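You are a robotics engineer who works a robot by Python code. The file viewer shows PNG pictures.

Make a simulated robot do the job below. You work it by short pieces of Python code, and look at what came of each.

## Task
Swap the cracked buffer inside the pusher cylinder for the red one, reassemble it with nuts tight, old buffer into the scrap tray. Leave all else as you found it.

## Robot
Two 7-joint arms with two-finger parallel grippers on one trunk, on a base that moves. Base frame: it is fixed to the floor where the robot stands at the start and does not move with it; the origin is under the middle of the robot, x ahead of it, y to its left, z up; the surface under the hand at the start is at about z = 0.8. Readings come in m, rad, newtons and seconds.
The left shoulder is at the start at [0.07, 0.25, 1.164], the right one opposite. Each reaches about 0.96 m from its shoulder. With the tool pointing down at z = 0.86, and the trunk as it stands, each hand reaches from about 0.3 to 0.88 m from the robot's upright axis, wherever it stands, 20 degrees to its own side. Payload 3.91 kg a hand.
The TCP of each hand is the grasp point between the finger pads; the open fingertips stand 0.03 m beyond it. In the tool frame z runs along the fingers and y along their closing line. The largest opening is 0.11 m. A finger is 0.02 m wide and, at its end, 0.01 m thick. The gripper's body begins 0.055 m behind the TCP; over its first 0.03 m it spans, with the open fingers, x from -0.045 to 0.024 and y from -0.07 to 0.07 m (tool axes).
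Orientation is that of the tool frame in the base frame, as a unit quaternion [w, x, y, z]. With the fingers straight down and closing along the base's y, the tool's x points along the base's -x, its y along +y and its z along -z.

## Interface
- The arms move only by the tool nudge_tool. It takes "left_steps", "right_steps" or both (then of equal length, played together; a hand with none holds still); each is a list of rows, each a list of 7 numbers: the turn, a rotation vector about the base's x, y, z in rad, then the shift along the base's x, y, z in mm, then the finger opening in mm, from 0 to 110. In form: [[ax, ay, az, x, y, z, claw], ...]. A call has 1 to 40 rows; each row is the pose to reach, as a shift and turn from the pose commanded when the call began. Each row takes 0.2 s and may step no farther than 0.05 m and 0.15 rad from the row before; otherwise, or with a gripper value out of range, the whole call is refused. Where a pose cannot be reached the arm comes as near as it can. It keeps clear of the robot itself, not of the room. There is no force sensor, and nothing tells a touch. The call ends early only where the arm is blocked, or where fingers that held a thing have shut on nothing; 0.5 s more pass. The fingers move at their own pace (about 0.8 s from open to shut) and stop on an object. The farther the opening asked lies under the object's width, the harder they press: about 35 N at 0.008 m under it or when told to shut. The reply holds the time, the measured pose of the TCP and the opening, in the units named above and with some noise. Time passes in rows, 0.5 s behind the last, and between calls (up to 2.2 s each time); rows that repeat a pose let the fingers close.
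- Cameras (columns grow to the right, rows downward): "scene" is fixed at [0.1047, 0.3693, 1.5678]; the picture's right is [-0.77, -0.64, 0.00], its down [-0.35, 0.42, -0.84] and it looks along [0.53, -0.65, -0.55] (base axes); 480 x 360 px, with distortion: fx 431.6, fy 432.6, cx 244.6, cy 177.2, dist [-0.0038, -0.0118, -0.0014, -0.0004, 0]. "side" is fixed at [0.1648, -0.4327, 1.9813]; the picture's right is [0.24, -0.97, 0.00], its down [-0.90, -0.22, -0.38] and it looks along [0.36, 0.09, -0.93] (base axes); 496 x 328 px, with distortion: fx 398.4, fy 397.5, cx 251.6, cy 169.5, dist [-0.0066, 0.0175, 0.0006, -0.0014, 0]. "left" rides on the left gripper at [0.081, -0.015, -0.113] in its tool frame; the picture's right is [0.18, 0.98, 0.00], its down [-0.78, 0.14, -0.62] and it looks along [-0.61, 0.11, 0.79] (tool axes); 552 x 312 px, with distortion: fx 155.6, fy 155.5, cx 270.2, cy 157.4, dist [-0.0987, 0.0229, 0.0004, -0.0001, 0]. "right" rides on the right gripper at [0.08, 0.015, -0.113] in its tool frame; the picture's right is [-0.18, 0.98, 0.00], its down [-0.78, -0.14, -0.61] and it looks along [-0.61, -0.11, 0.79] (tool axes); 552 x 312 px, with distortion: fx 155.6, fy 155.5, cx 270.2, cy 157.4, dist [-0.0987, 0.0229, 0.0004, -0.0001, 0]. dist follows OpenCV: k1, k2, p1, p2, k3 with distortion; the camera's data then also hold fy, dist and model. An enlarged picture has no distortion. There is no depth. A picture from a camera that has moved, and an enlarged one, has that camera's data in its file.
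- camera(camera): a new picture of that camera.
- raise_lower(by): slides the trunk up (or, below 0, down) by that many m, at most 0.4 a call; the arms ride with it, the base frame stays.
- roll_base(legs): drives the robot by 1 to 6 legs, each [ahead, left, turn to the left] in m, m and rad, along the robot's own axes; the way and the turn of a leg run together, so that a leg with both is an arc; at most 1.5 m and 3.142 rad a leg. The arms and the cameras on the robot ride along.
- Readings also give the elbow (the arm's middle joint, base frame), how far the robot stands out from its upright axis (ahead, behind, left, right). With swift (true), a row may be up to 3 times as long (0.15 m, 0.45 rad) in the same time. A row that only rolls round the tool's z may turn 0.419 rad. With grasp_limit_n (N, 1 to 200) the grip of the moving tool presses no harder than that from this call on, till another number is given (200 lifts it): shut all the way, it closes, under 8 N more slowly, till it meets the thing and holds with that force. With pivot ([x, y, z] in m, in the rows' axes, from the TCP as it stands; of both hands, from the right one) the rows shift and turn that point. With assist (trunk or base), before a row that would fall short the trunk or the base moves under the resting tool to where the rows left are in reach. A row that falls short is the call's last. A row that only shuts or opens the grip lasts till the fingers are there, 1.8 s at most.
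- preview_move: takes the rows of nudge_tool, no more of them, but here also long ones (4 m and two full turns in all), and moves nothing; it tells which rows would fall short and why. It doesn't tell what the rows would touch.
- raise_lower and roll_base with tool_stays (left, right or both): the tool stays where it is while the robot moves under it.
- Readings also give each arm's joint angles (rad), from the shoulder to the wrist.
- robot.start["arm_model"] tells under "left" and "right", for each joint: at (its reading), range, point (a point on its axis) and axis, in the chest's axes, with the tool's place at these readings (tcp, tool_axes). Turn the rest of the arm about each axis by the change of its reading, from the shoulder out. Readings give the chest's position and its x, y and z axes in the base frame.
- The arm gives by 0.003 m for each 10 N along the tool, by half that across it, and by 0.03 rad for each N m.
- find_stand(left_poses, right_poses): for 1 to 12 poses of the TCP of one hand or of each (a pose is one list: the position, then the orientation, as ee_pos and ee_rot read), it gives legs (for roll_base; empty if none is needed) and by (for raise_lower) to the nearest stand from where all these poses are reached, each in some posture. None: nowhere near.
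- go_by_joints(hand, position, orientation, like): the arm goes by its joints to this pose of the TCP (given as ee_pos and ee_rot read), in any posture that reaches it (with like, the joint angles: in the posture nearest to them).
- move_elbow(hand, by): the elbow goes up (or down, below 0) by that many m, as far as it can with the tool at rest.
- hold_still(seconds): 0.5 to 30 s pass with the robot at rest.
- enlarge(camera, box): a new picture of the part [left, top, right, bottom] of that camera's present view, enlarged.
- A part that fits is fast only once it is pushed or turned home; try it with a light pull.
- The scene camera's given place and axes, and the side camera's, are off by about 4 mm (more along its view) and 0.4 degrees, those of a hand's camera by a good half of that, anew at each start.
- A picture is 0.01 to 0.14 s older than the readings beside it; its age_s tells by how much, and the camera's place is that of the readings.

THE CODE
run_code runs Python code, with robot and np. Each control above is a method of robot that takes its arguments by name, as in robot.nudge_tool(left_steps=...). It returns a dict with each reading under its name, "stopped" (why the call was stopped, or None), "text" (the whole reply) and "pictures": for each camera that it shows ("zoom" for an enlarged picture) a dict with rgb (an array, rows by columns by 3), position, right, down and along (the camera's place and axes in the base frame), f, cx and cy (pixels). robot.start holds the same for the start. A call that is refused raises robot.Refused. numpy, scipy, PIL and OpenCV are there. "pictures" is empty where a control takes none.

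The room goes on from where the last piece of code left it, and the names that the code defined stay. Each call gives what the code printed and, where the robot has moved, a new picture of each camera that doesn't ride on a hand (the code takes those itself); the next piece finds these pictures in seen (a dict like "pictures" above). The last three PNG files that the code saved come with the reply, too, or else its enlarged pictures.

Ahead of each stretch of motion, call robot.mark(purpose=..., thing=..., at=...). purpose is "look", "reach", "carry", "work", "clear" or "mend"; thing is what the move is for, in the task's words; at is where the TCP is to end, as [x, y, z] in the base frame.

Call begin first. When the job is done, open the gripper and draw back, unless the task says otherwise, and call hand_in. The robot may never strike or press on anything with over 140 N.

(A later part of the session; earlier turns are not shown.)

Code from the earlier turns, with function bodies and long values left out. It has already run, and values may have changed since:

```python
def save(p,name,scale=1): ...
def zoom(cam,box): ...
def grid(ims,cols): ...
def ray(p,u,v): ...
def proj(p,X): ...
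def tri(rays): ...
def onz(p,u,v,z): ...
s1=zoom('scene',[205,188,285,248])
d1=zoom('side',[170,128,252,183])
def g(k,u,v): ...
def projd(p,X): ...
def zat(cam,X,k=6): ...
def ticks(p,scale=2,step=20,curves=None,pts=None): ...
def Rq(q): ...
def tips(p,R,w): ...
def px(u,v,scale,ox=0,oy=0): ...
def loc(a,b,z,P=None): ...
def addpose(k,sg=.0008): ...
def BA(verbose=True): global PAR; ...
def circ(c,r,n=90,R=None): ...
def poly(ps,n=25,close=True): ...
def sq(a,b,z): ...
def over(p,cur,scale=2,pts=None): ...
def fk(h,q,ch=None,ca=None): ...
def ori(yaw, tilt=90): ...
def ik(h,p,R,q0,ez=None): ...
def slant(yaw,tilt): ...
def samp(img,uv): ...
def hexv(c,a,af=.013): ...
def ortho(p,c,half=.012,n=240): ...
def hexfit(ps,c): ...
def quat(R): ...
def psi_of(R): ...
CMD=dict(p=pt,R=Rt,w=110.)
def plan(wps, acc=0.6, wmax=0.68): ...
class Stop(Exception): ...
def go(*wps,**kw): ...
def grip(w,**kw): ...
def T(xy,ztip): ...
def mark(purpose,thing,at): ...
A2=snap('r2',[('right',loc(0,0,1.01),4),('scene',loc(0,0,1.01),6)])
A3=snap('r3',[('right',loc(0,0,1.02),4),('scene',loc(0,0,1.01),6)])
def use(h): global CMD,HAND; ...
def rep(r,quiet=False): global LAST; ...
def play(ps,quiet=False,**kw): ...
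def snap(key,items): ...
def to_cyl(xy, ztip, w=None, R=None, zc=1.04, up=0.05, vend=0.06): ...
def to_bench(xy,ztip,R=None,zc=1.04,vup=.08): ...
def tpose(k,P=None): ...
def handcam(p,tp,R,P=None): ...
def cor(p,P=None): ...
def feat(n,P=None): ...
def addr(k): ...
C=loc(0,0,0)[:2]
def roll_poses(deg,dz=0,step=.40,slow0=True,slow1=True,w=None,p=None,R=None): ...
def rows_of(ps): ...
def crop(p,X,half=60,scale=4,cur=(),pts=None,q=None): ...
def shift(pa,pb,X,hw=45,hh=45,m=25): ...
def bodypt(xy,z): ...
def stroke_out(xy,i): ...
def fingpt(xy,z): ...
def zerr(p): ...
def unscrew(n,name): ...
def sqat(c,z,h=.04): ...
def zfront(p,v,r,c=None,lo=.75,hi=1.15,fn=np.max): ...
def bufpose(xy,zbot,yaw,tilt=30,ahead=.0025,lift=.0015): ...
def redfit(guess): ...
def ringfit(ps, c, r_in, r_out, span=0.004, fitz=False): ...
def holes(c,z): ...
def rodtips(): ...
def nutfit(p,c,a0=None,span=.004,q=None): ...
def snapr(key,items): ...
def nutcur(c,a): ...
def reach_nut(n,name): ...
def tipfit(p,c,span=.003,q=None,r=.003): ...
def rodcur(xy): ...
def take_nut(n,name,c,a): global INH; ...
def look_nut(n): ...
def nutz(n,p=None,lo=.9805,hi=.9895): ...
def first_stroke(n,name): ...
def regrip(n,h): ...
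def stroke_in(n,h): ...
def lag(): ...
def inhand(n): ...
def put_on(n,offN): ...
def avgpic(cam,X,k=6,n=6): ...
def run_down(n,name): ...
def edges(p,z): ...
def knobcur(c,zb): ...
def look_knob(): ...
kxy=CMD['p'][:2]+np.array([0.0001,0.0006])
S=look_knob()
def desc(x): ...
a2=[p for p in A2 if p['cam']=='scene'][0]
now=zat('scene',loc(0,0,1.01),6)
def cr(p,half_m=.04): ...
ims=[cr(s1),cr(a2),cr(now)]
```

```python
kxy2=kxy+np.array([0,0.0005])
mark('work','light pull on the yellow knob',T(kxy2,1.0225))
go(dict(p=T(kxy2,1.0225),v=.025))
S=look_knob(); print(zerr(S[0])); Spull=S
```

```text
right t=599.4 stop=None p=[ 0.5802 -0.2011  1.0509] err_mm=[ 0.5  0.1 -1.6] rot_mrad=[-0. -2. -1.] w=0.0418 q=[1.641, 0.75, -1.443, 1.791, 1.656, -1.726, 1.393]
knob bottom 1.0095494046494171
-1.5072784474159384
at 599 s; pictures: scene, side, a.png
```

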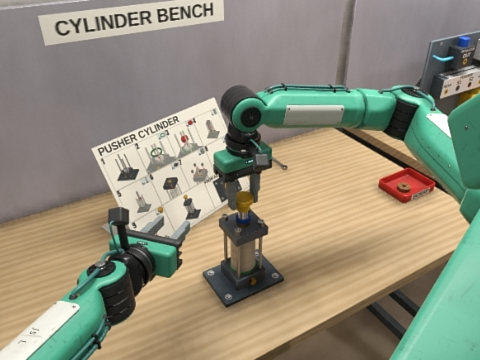

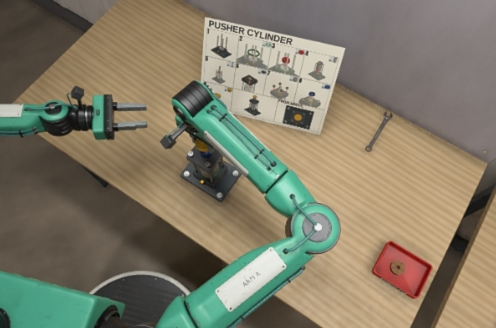

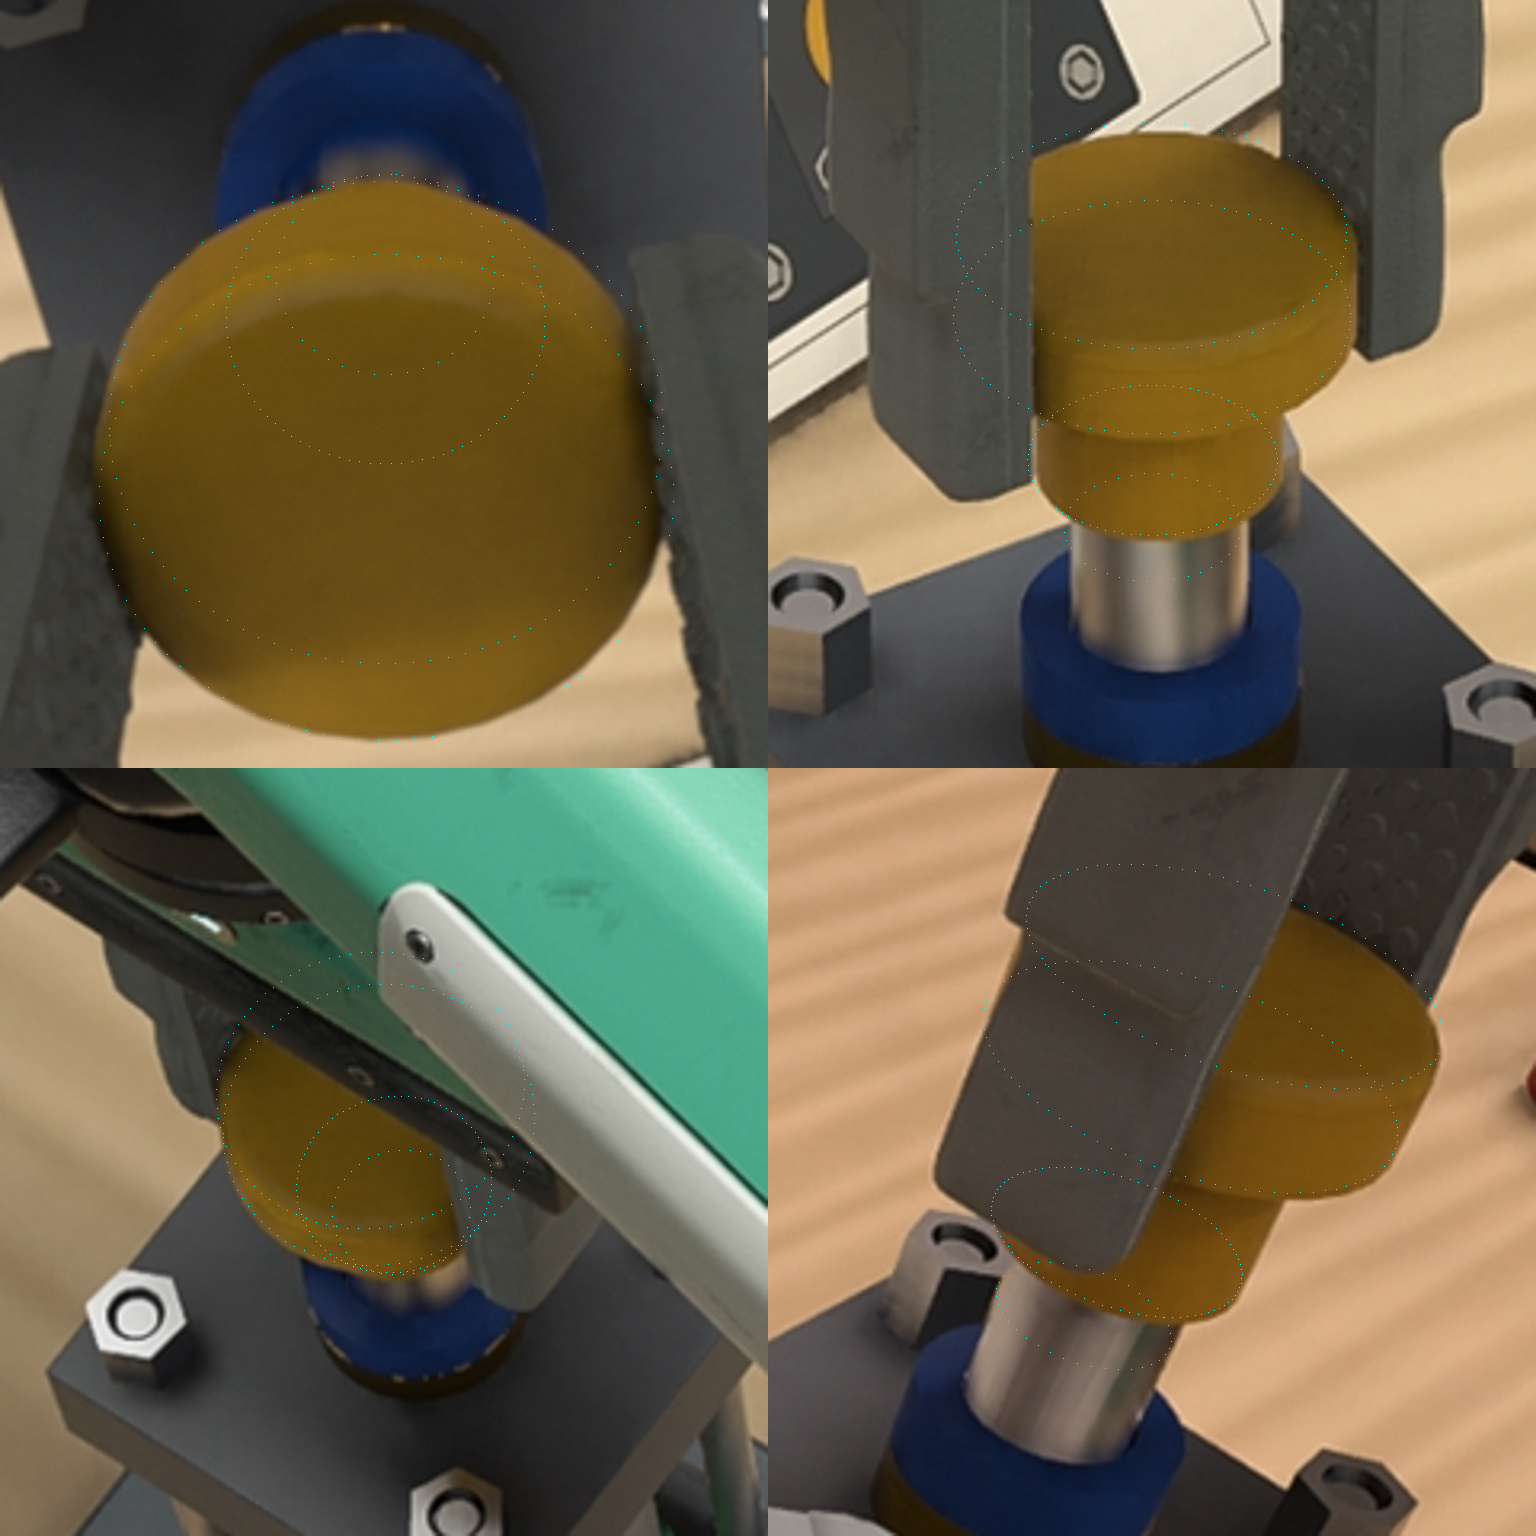

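```python
mark('work','push the piston back down by its knob',T(kxy2,1.0135))
go(dict(p=T(kxy2,1.0135),v=.025))
S=look_knob(); print(zerr(S[0]))
z=robot.enlarge(camera='side',box=[195,10,355,140])['pictures']['zoom']
from PIL import Image
Image.fromarray(z['rgb']).resize((z['rgb'].shape[1]*3,z['rgb'].shape[0]*3),Image.LANCZOS).save('b.png')
z=robot.enlarge(camera='side',box=[255,72,338,132])['pictures']['zoom']
Image.fromarray(z['rgb']).resize((z['rgb'].shape[1]*3,z['rgb'].shape[0]*3),Image.LANCZOS).save('c.png')
```

```text
right t=600.5 stop=None p=[ 0.5789 -0.2011  1.045 ] err_mm=[-0.8  0.1  1.5] rot_mrad=[-0. -2. -1.] w=0.0418 q=[1.632, 0.75, -1.445, 1.792, 1.648, -1.719, 1.393]
knob bottom 1.0042190149270018
2.1427215525839927
at 600 s; pictures: scene, side, a.png, b.png, c.png
```

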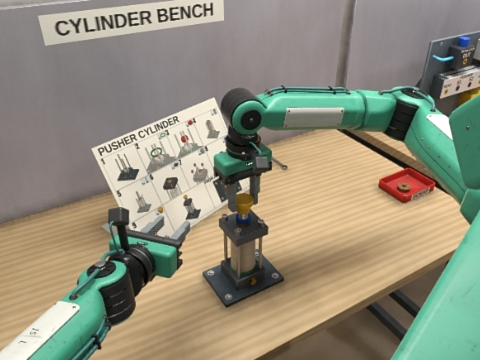

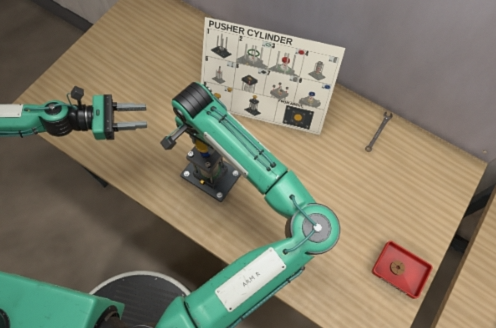

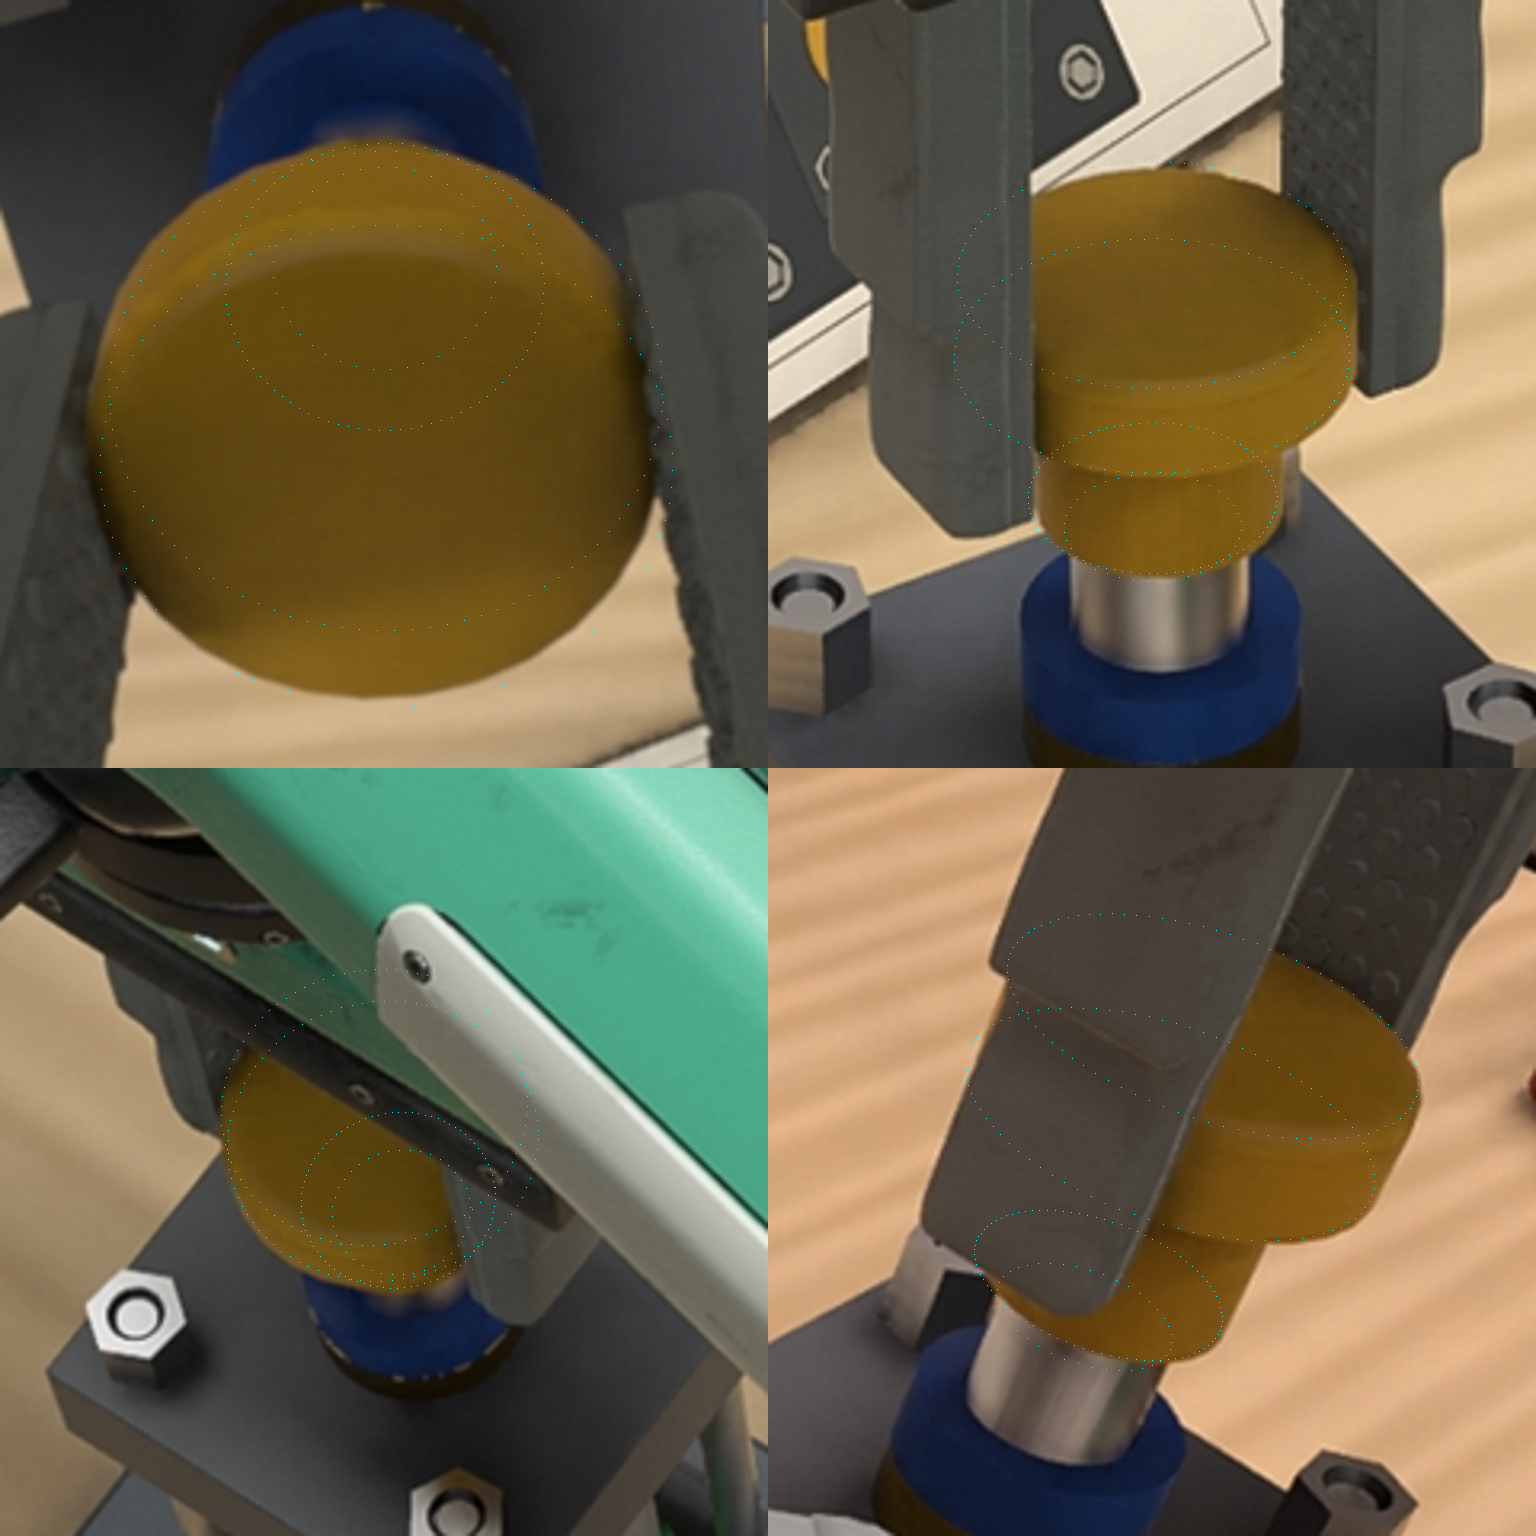

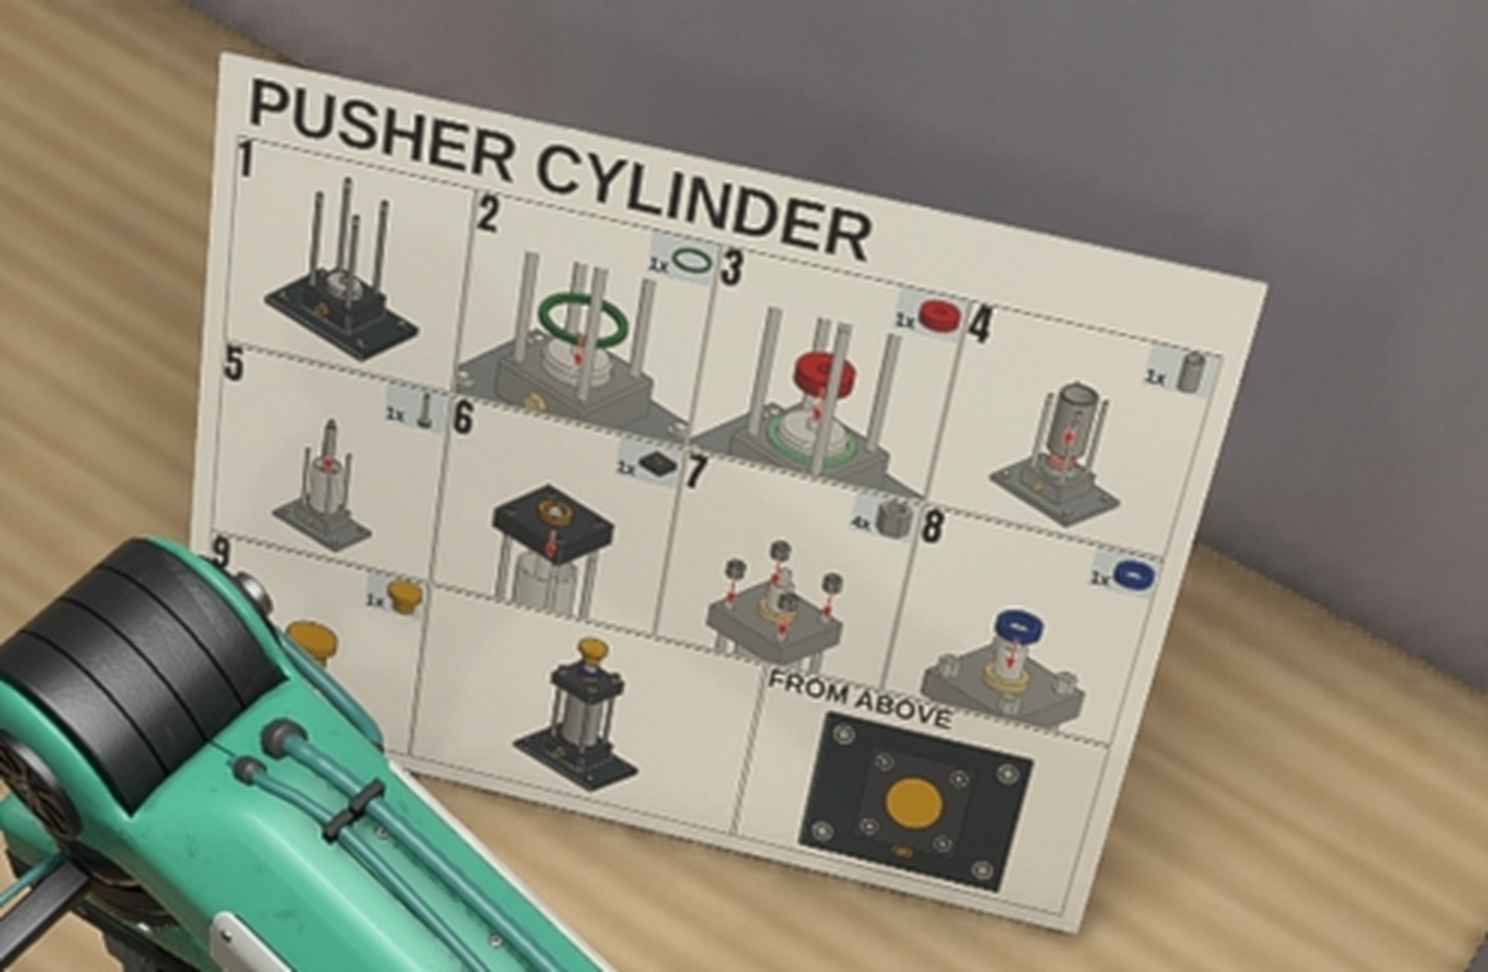

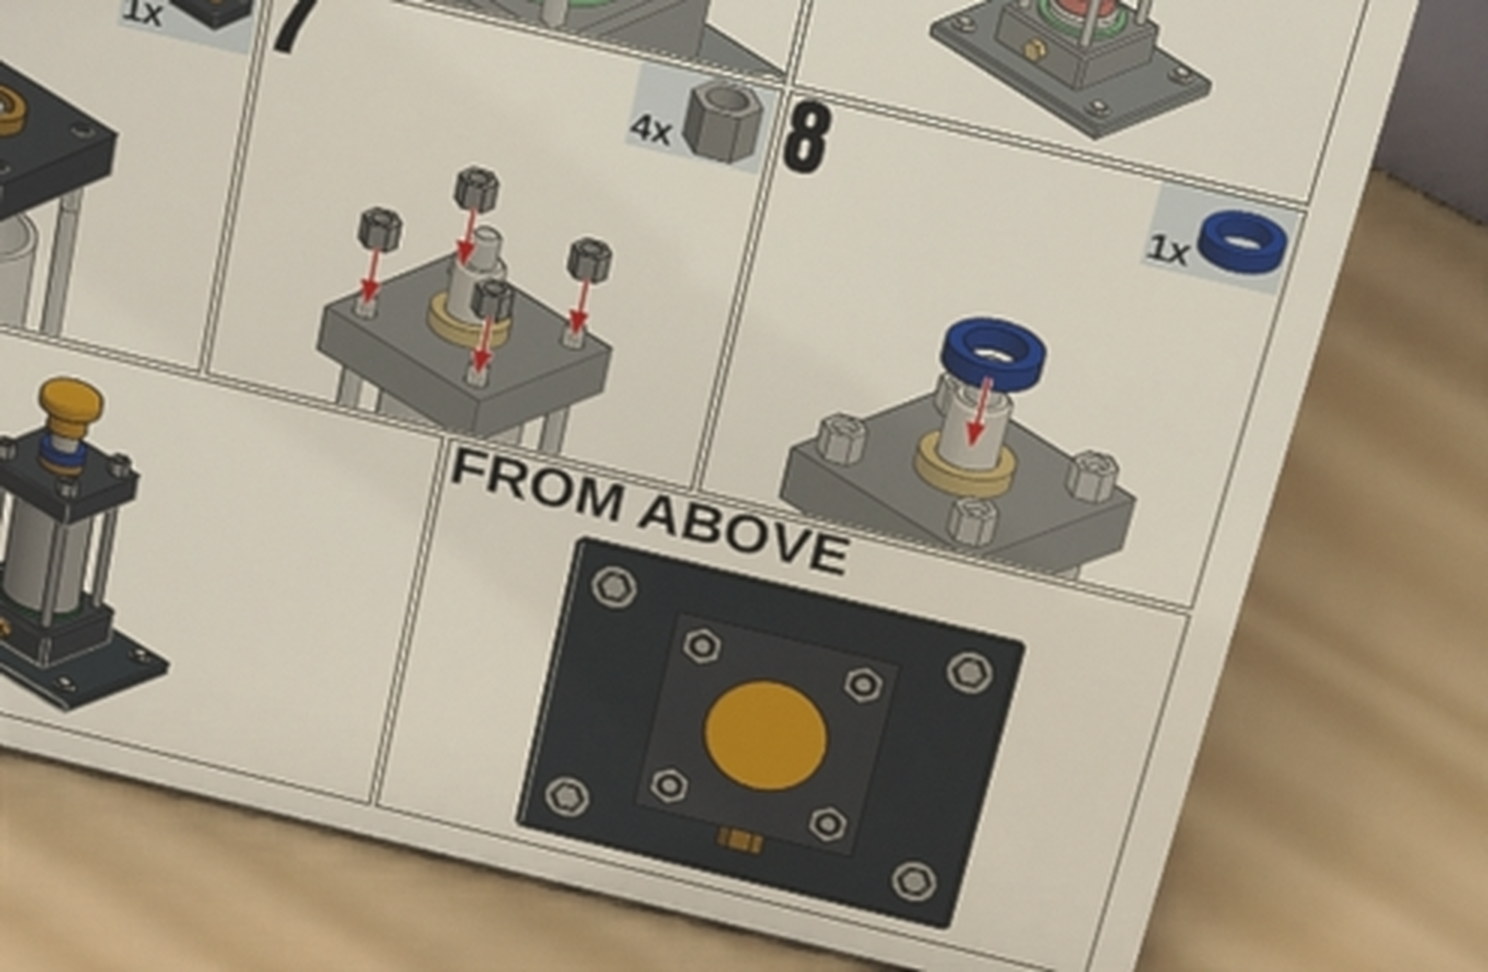

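```python
end=np.array([0.50,-0.34,1.15])
rel=[(CMD['p']+np.array([0,0,.001]),CMD['R'],80)]*2
p_save=CMD['p'].copy(); CMD['p']=rel[-1][0].copy()
ps=rel+plan([dict(p=T(kxy2,1.085),v=.14,b=.025,w=110),dict(p=end,v=.2,w=110)])
CMD['p']=p_save
rr=rows_of(ps); n=len(rr)
s=np.linspace(0,1,n+1)[1:]; s=3*s**2-2*s**3
lr=[[0,0,0,float(-50*k),float(110*k),float(30*k),110] for k in s]
pv=robot.preview_move(left_steps=lr,right_steps=rr); print(n,pv['text'][:600])
print(np.round(np.array(rr),1))
```

```text
10 every row is in reach
[[   0.     0.     0.     0.     0.     1.    80. ]
 [   0.     0.     0.     0.     0.     1.    80. ]
 [   0.     0.     0.     0.     0.    12.7  110. ]
 [   0.     0.     0.     0.     0.    39.9  110. ]
 [   0.     0.     0.    -2.9   -5.1   66.3  110. ]
 [   0.     0.     0.   -19.2  -33.4   79.9  110. ]
 [   0.     0.     0.   -38.4  -66.8   88.3  110. ]
 [   0.     0.     0.   -57.6 -100.3   96.8  110. ]
 [   0.     0.     0.   -74.  -129.   104.   110. ]
 [   0.     0.     0.   -79.7 -138.8  106.5  110. ]]
at 600 s; pictures: scene, side
```

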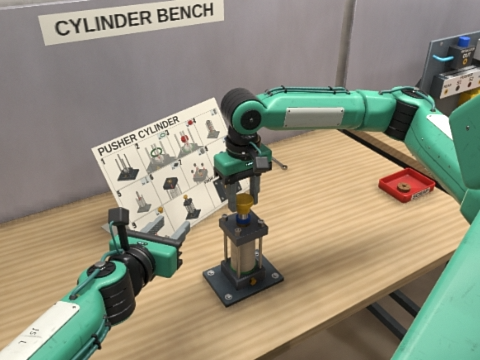

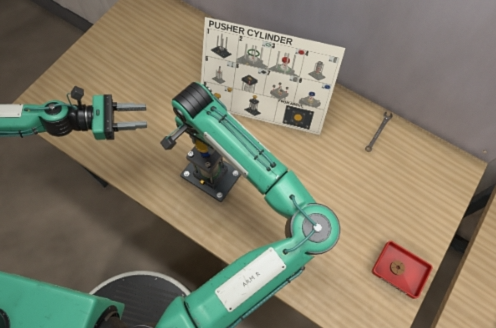

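```python
rr2=[[0,0,0,0,0,0,66]]+rr[2:]; n=len(rr2)-1
s=np.linspace(0,1,n+1)[1:]; s=3*s**2-2*s**3
lr2=[[0,0,0,0,0,0,66]]+[[0,0,0,float(-50*k),float(110*k),float(30*k),110] for k in s]
mark('clear','yellow knob of the pusher cylinder',end)
r=robot.nudge_tool(left_steps=lr2,right_steps=rr2); CMD.update(p=end.copy(),w=110); rep(r,False); print(r['stopped'],r['left_ee_pos'],r['left_gripper_width'])
def up(z,k=2): return np.array(Image.fromarray(z['rgb']).resize((768,576),Image.LANCZOS))
F=[zat('scene',loc(0,0,.92),3),zat('side',loc(0,0,.92),4),zat('scene',np.array([.425,-.816,.81]),6),zat('side',np.array([.425,-.816,.81]),5)]
Image.fromarray(np.vstack([np.hstack([up(F[0]),up(F[1])]),np.hstack([up(F[2]),up(F[3])])])).save('a.png')
now=zat('scene',loc(0,0,.995),6)
def cr2(p,z=.995,half_m=.055):
    d=np.linalg.norm(np.array(p['position'])-np.array([*C,z])); h=int(round(half_m/d*p['f']))
    return crop(p,[*C,z],h,384/h)
save(grid([cr2(s1),cr2(now)],2),'b.png')
st=robot.start['pictures']; a=robot.camera(camera='scene')['pictures']['scene']; b=robot.camera(camera='side')['pictures']['side']
Image.fromarray(np.vstack([np.hstack([up(st['scene']),up(a)]),np.hstack([up(st['side']),up(b)])])).save('c.png')
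```

```text
right t=603.0 stop=None p=[ 0.4978 -0.3384  1.1493] err_mm=[-2.2  1.6 -0.7] rot_mrad=[ 4.  1. -1.] w=0.11 q=[1.855, 1.1, -1.415, 1.934, 1.848, -1.897, 1.232]
None [0.5502, 0.0997, 1.092] 0.1102
at 603 s; pictures: scene, side, a.png, b.png, c.png
```

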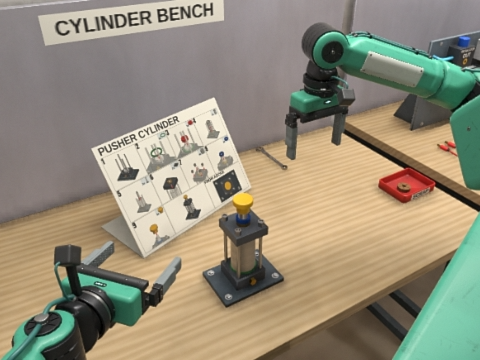

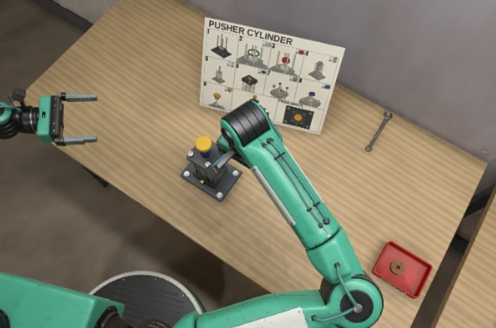

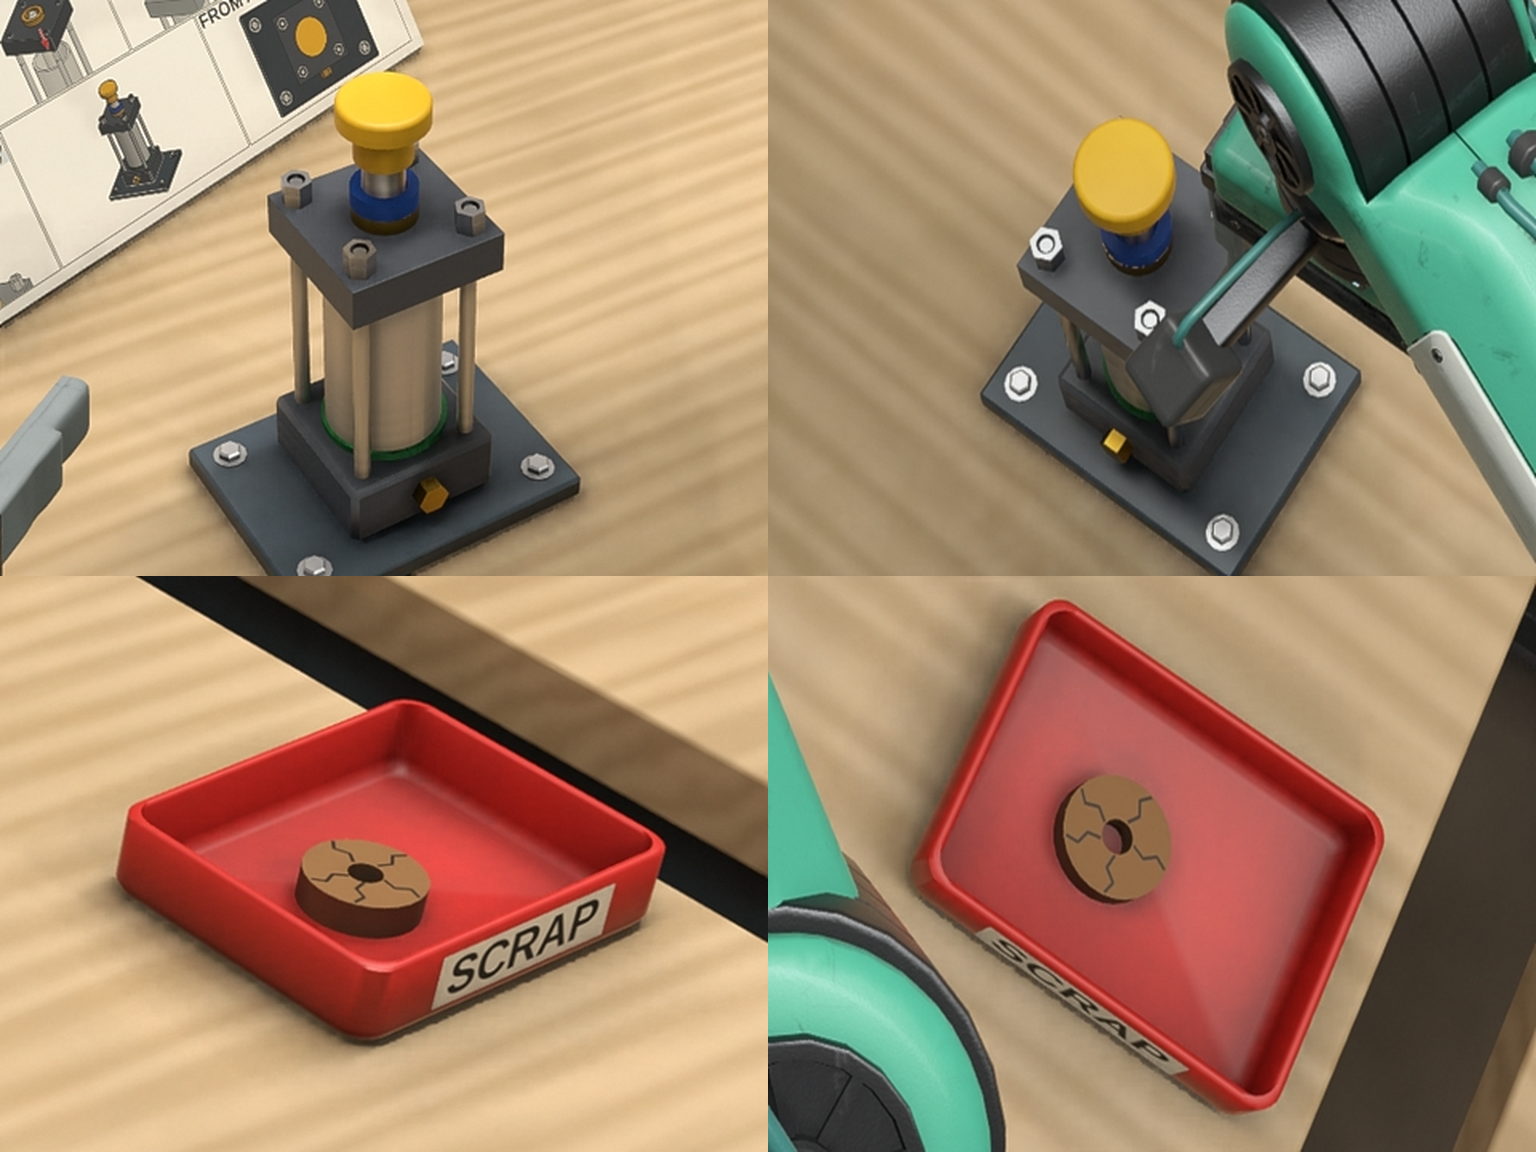

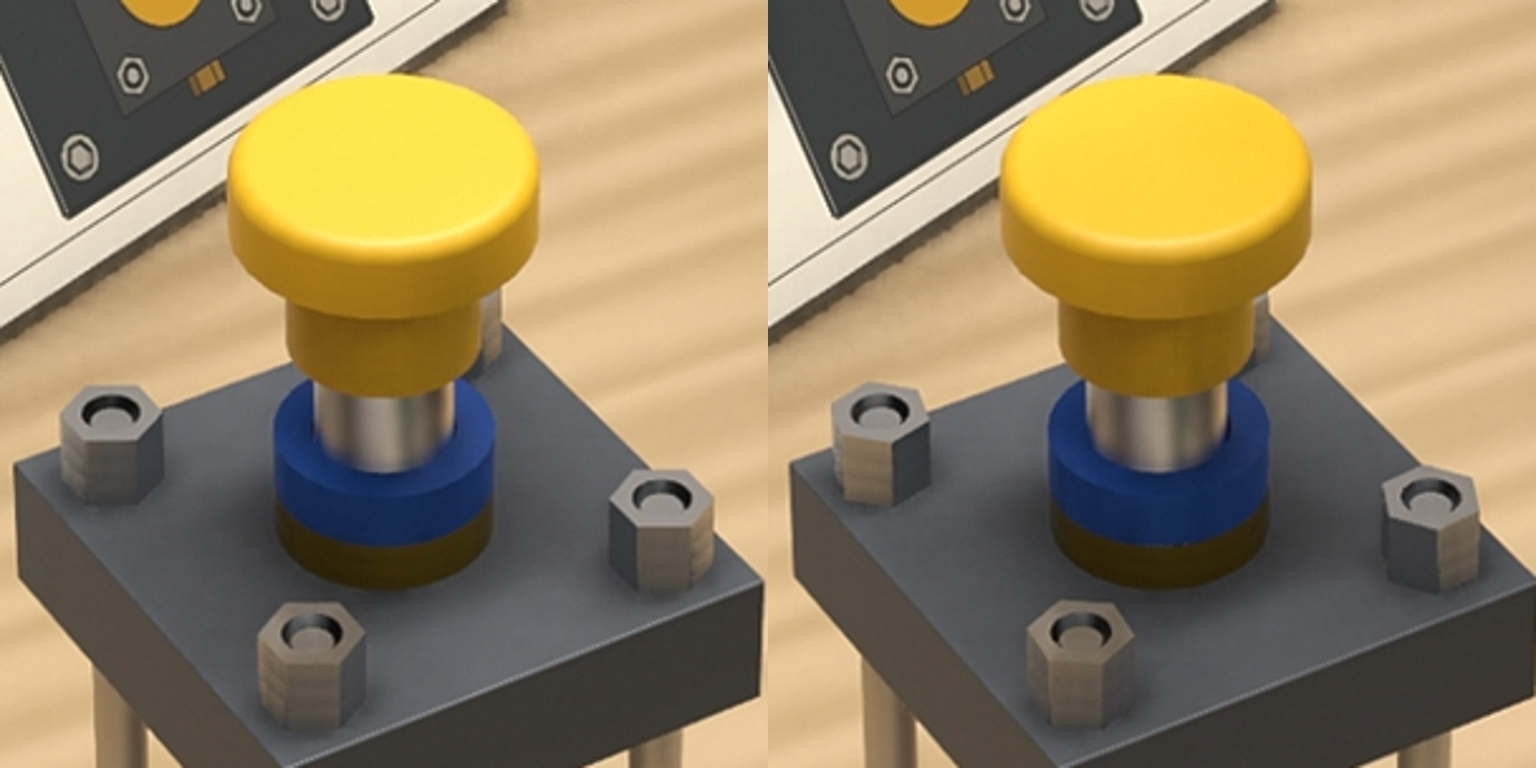

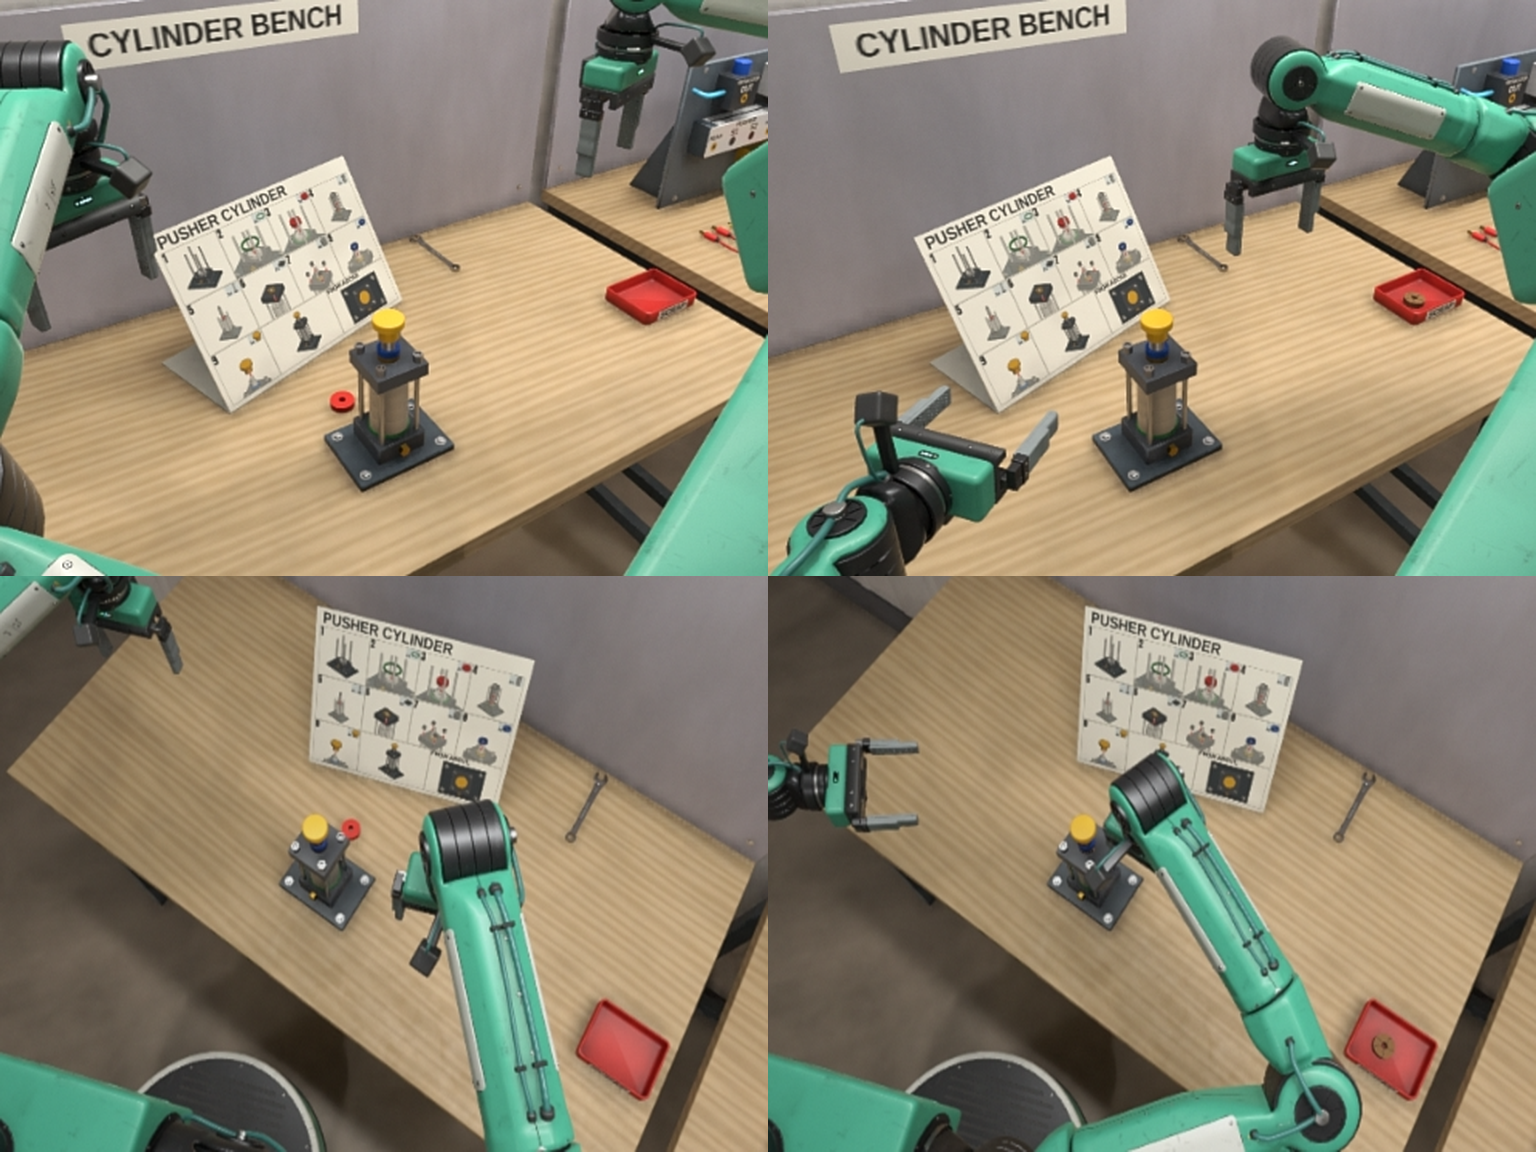

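Request:
hand_in()

```text
Handed in.
```

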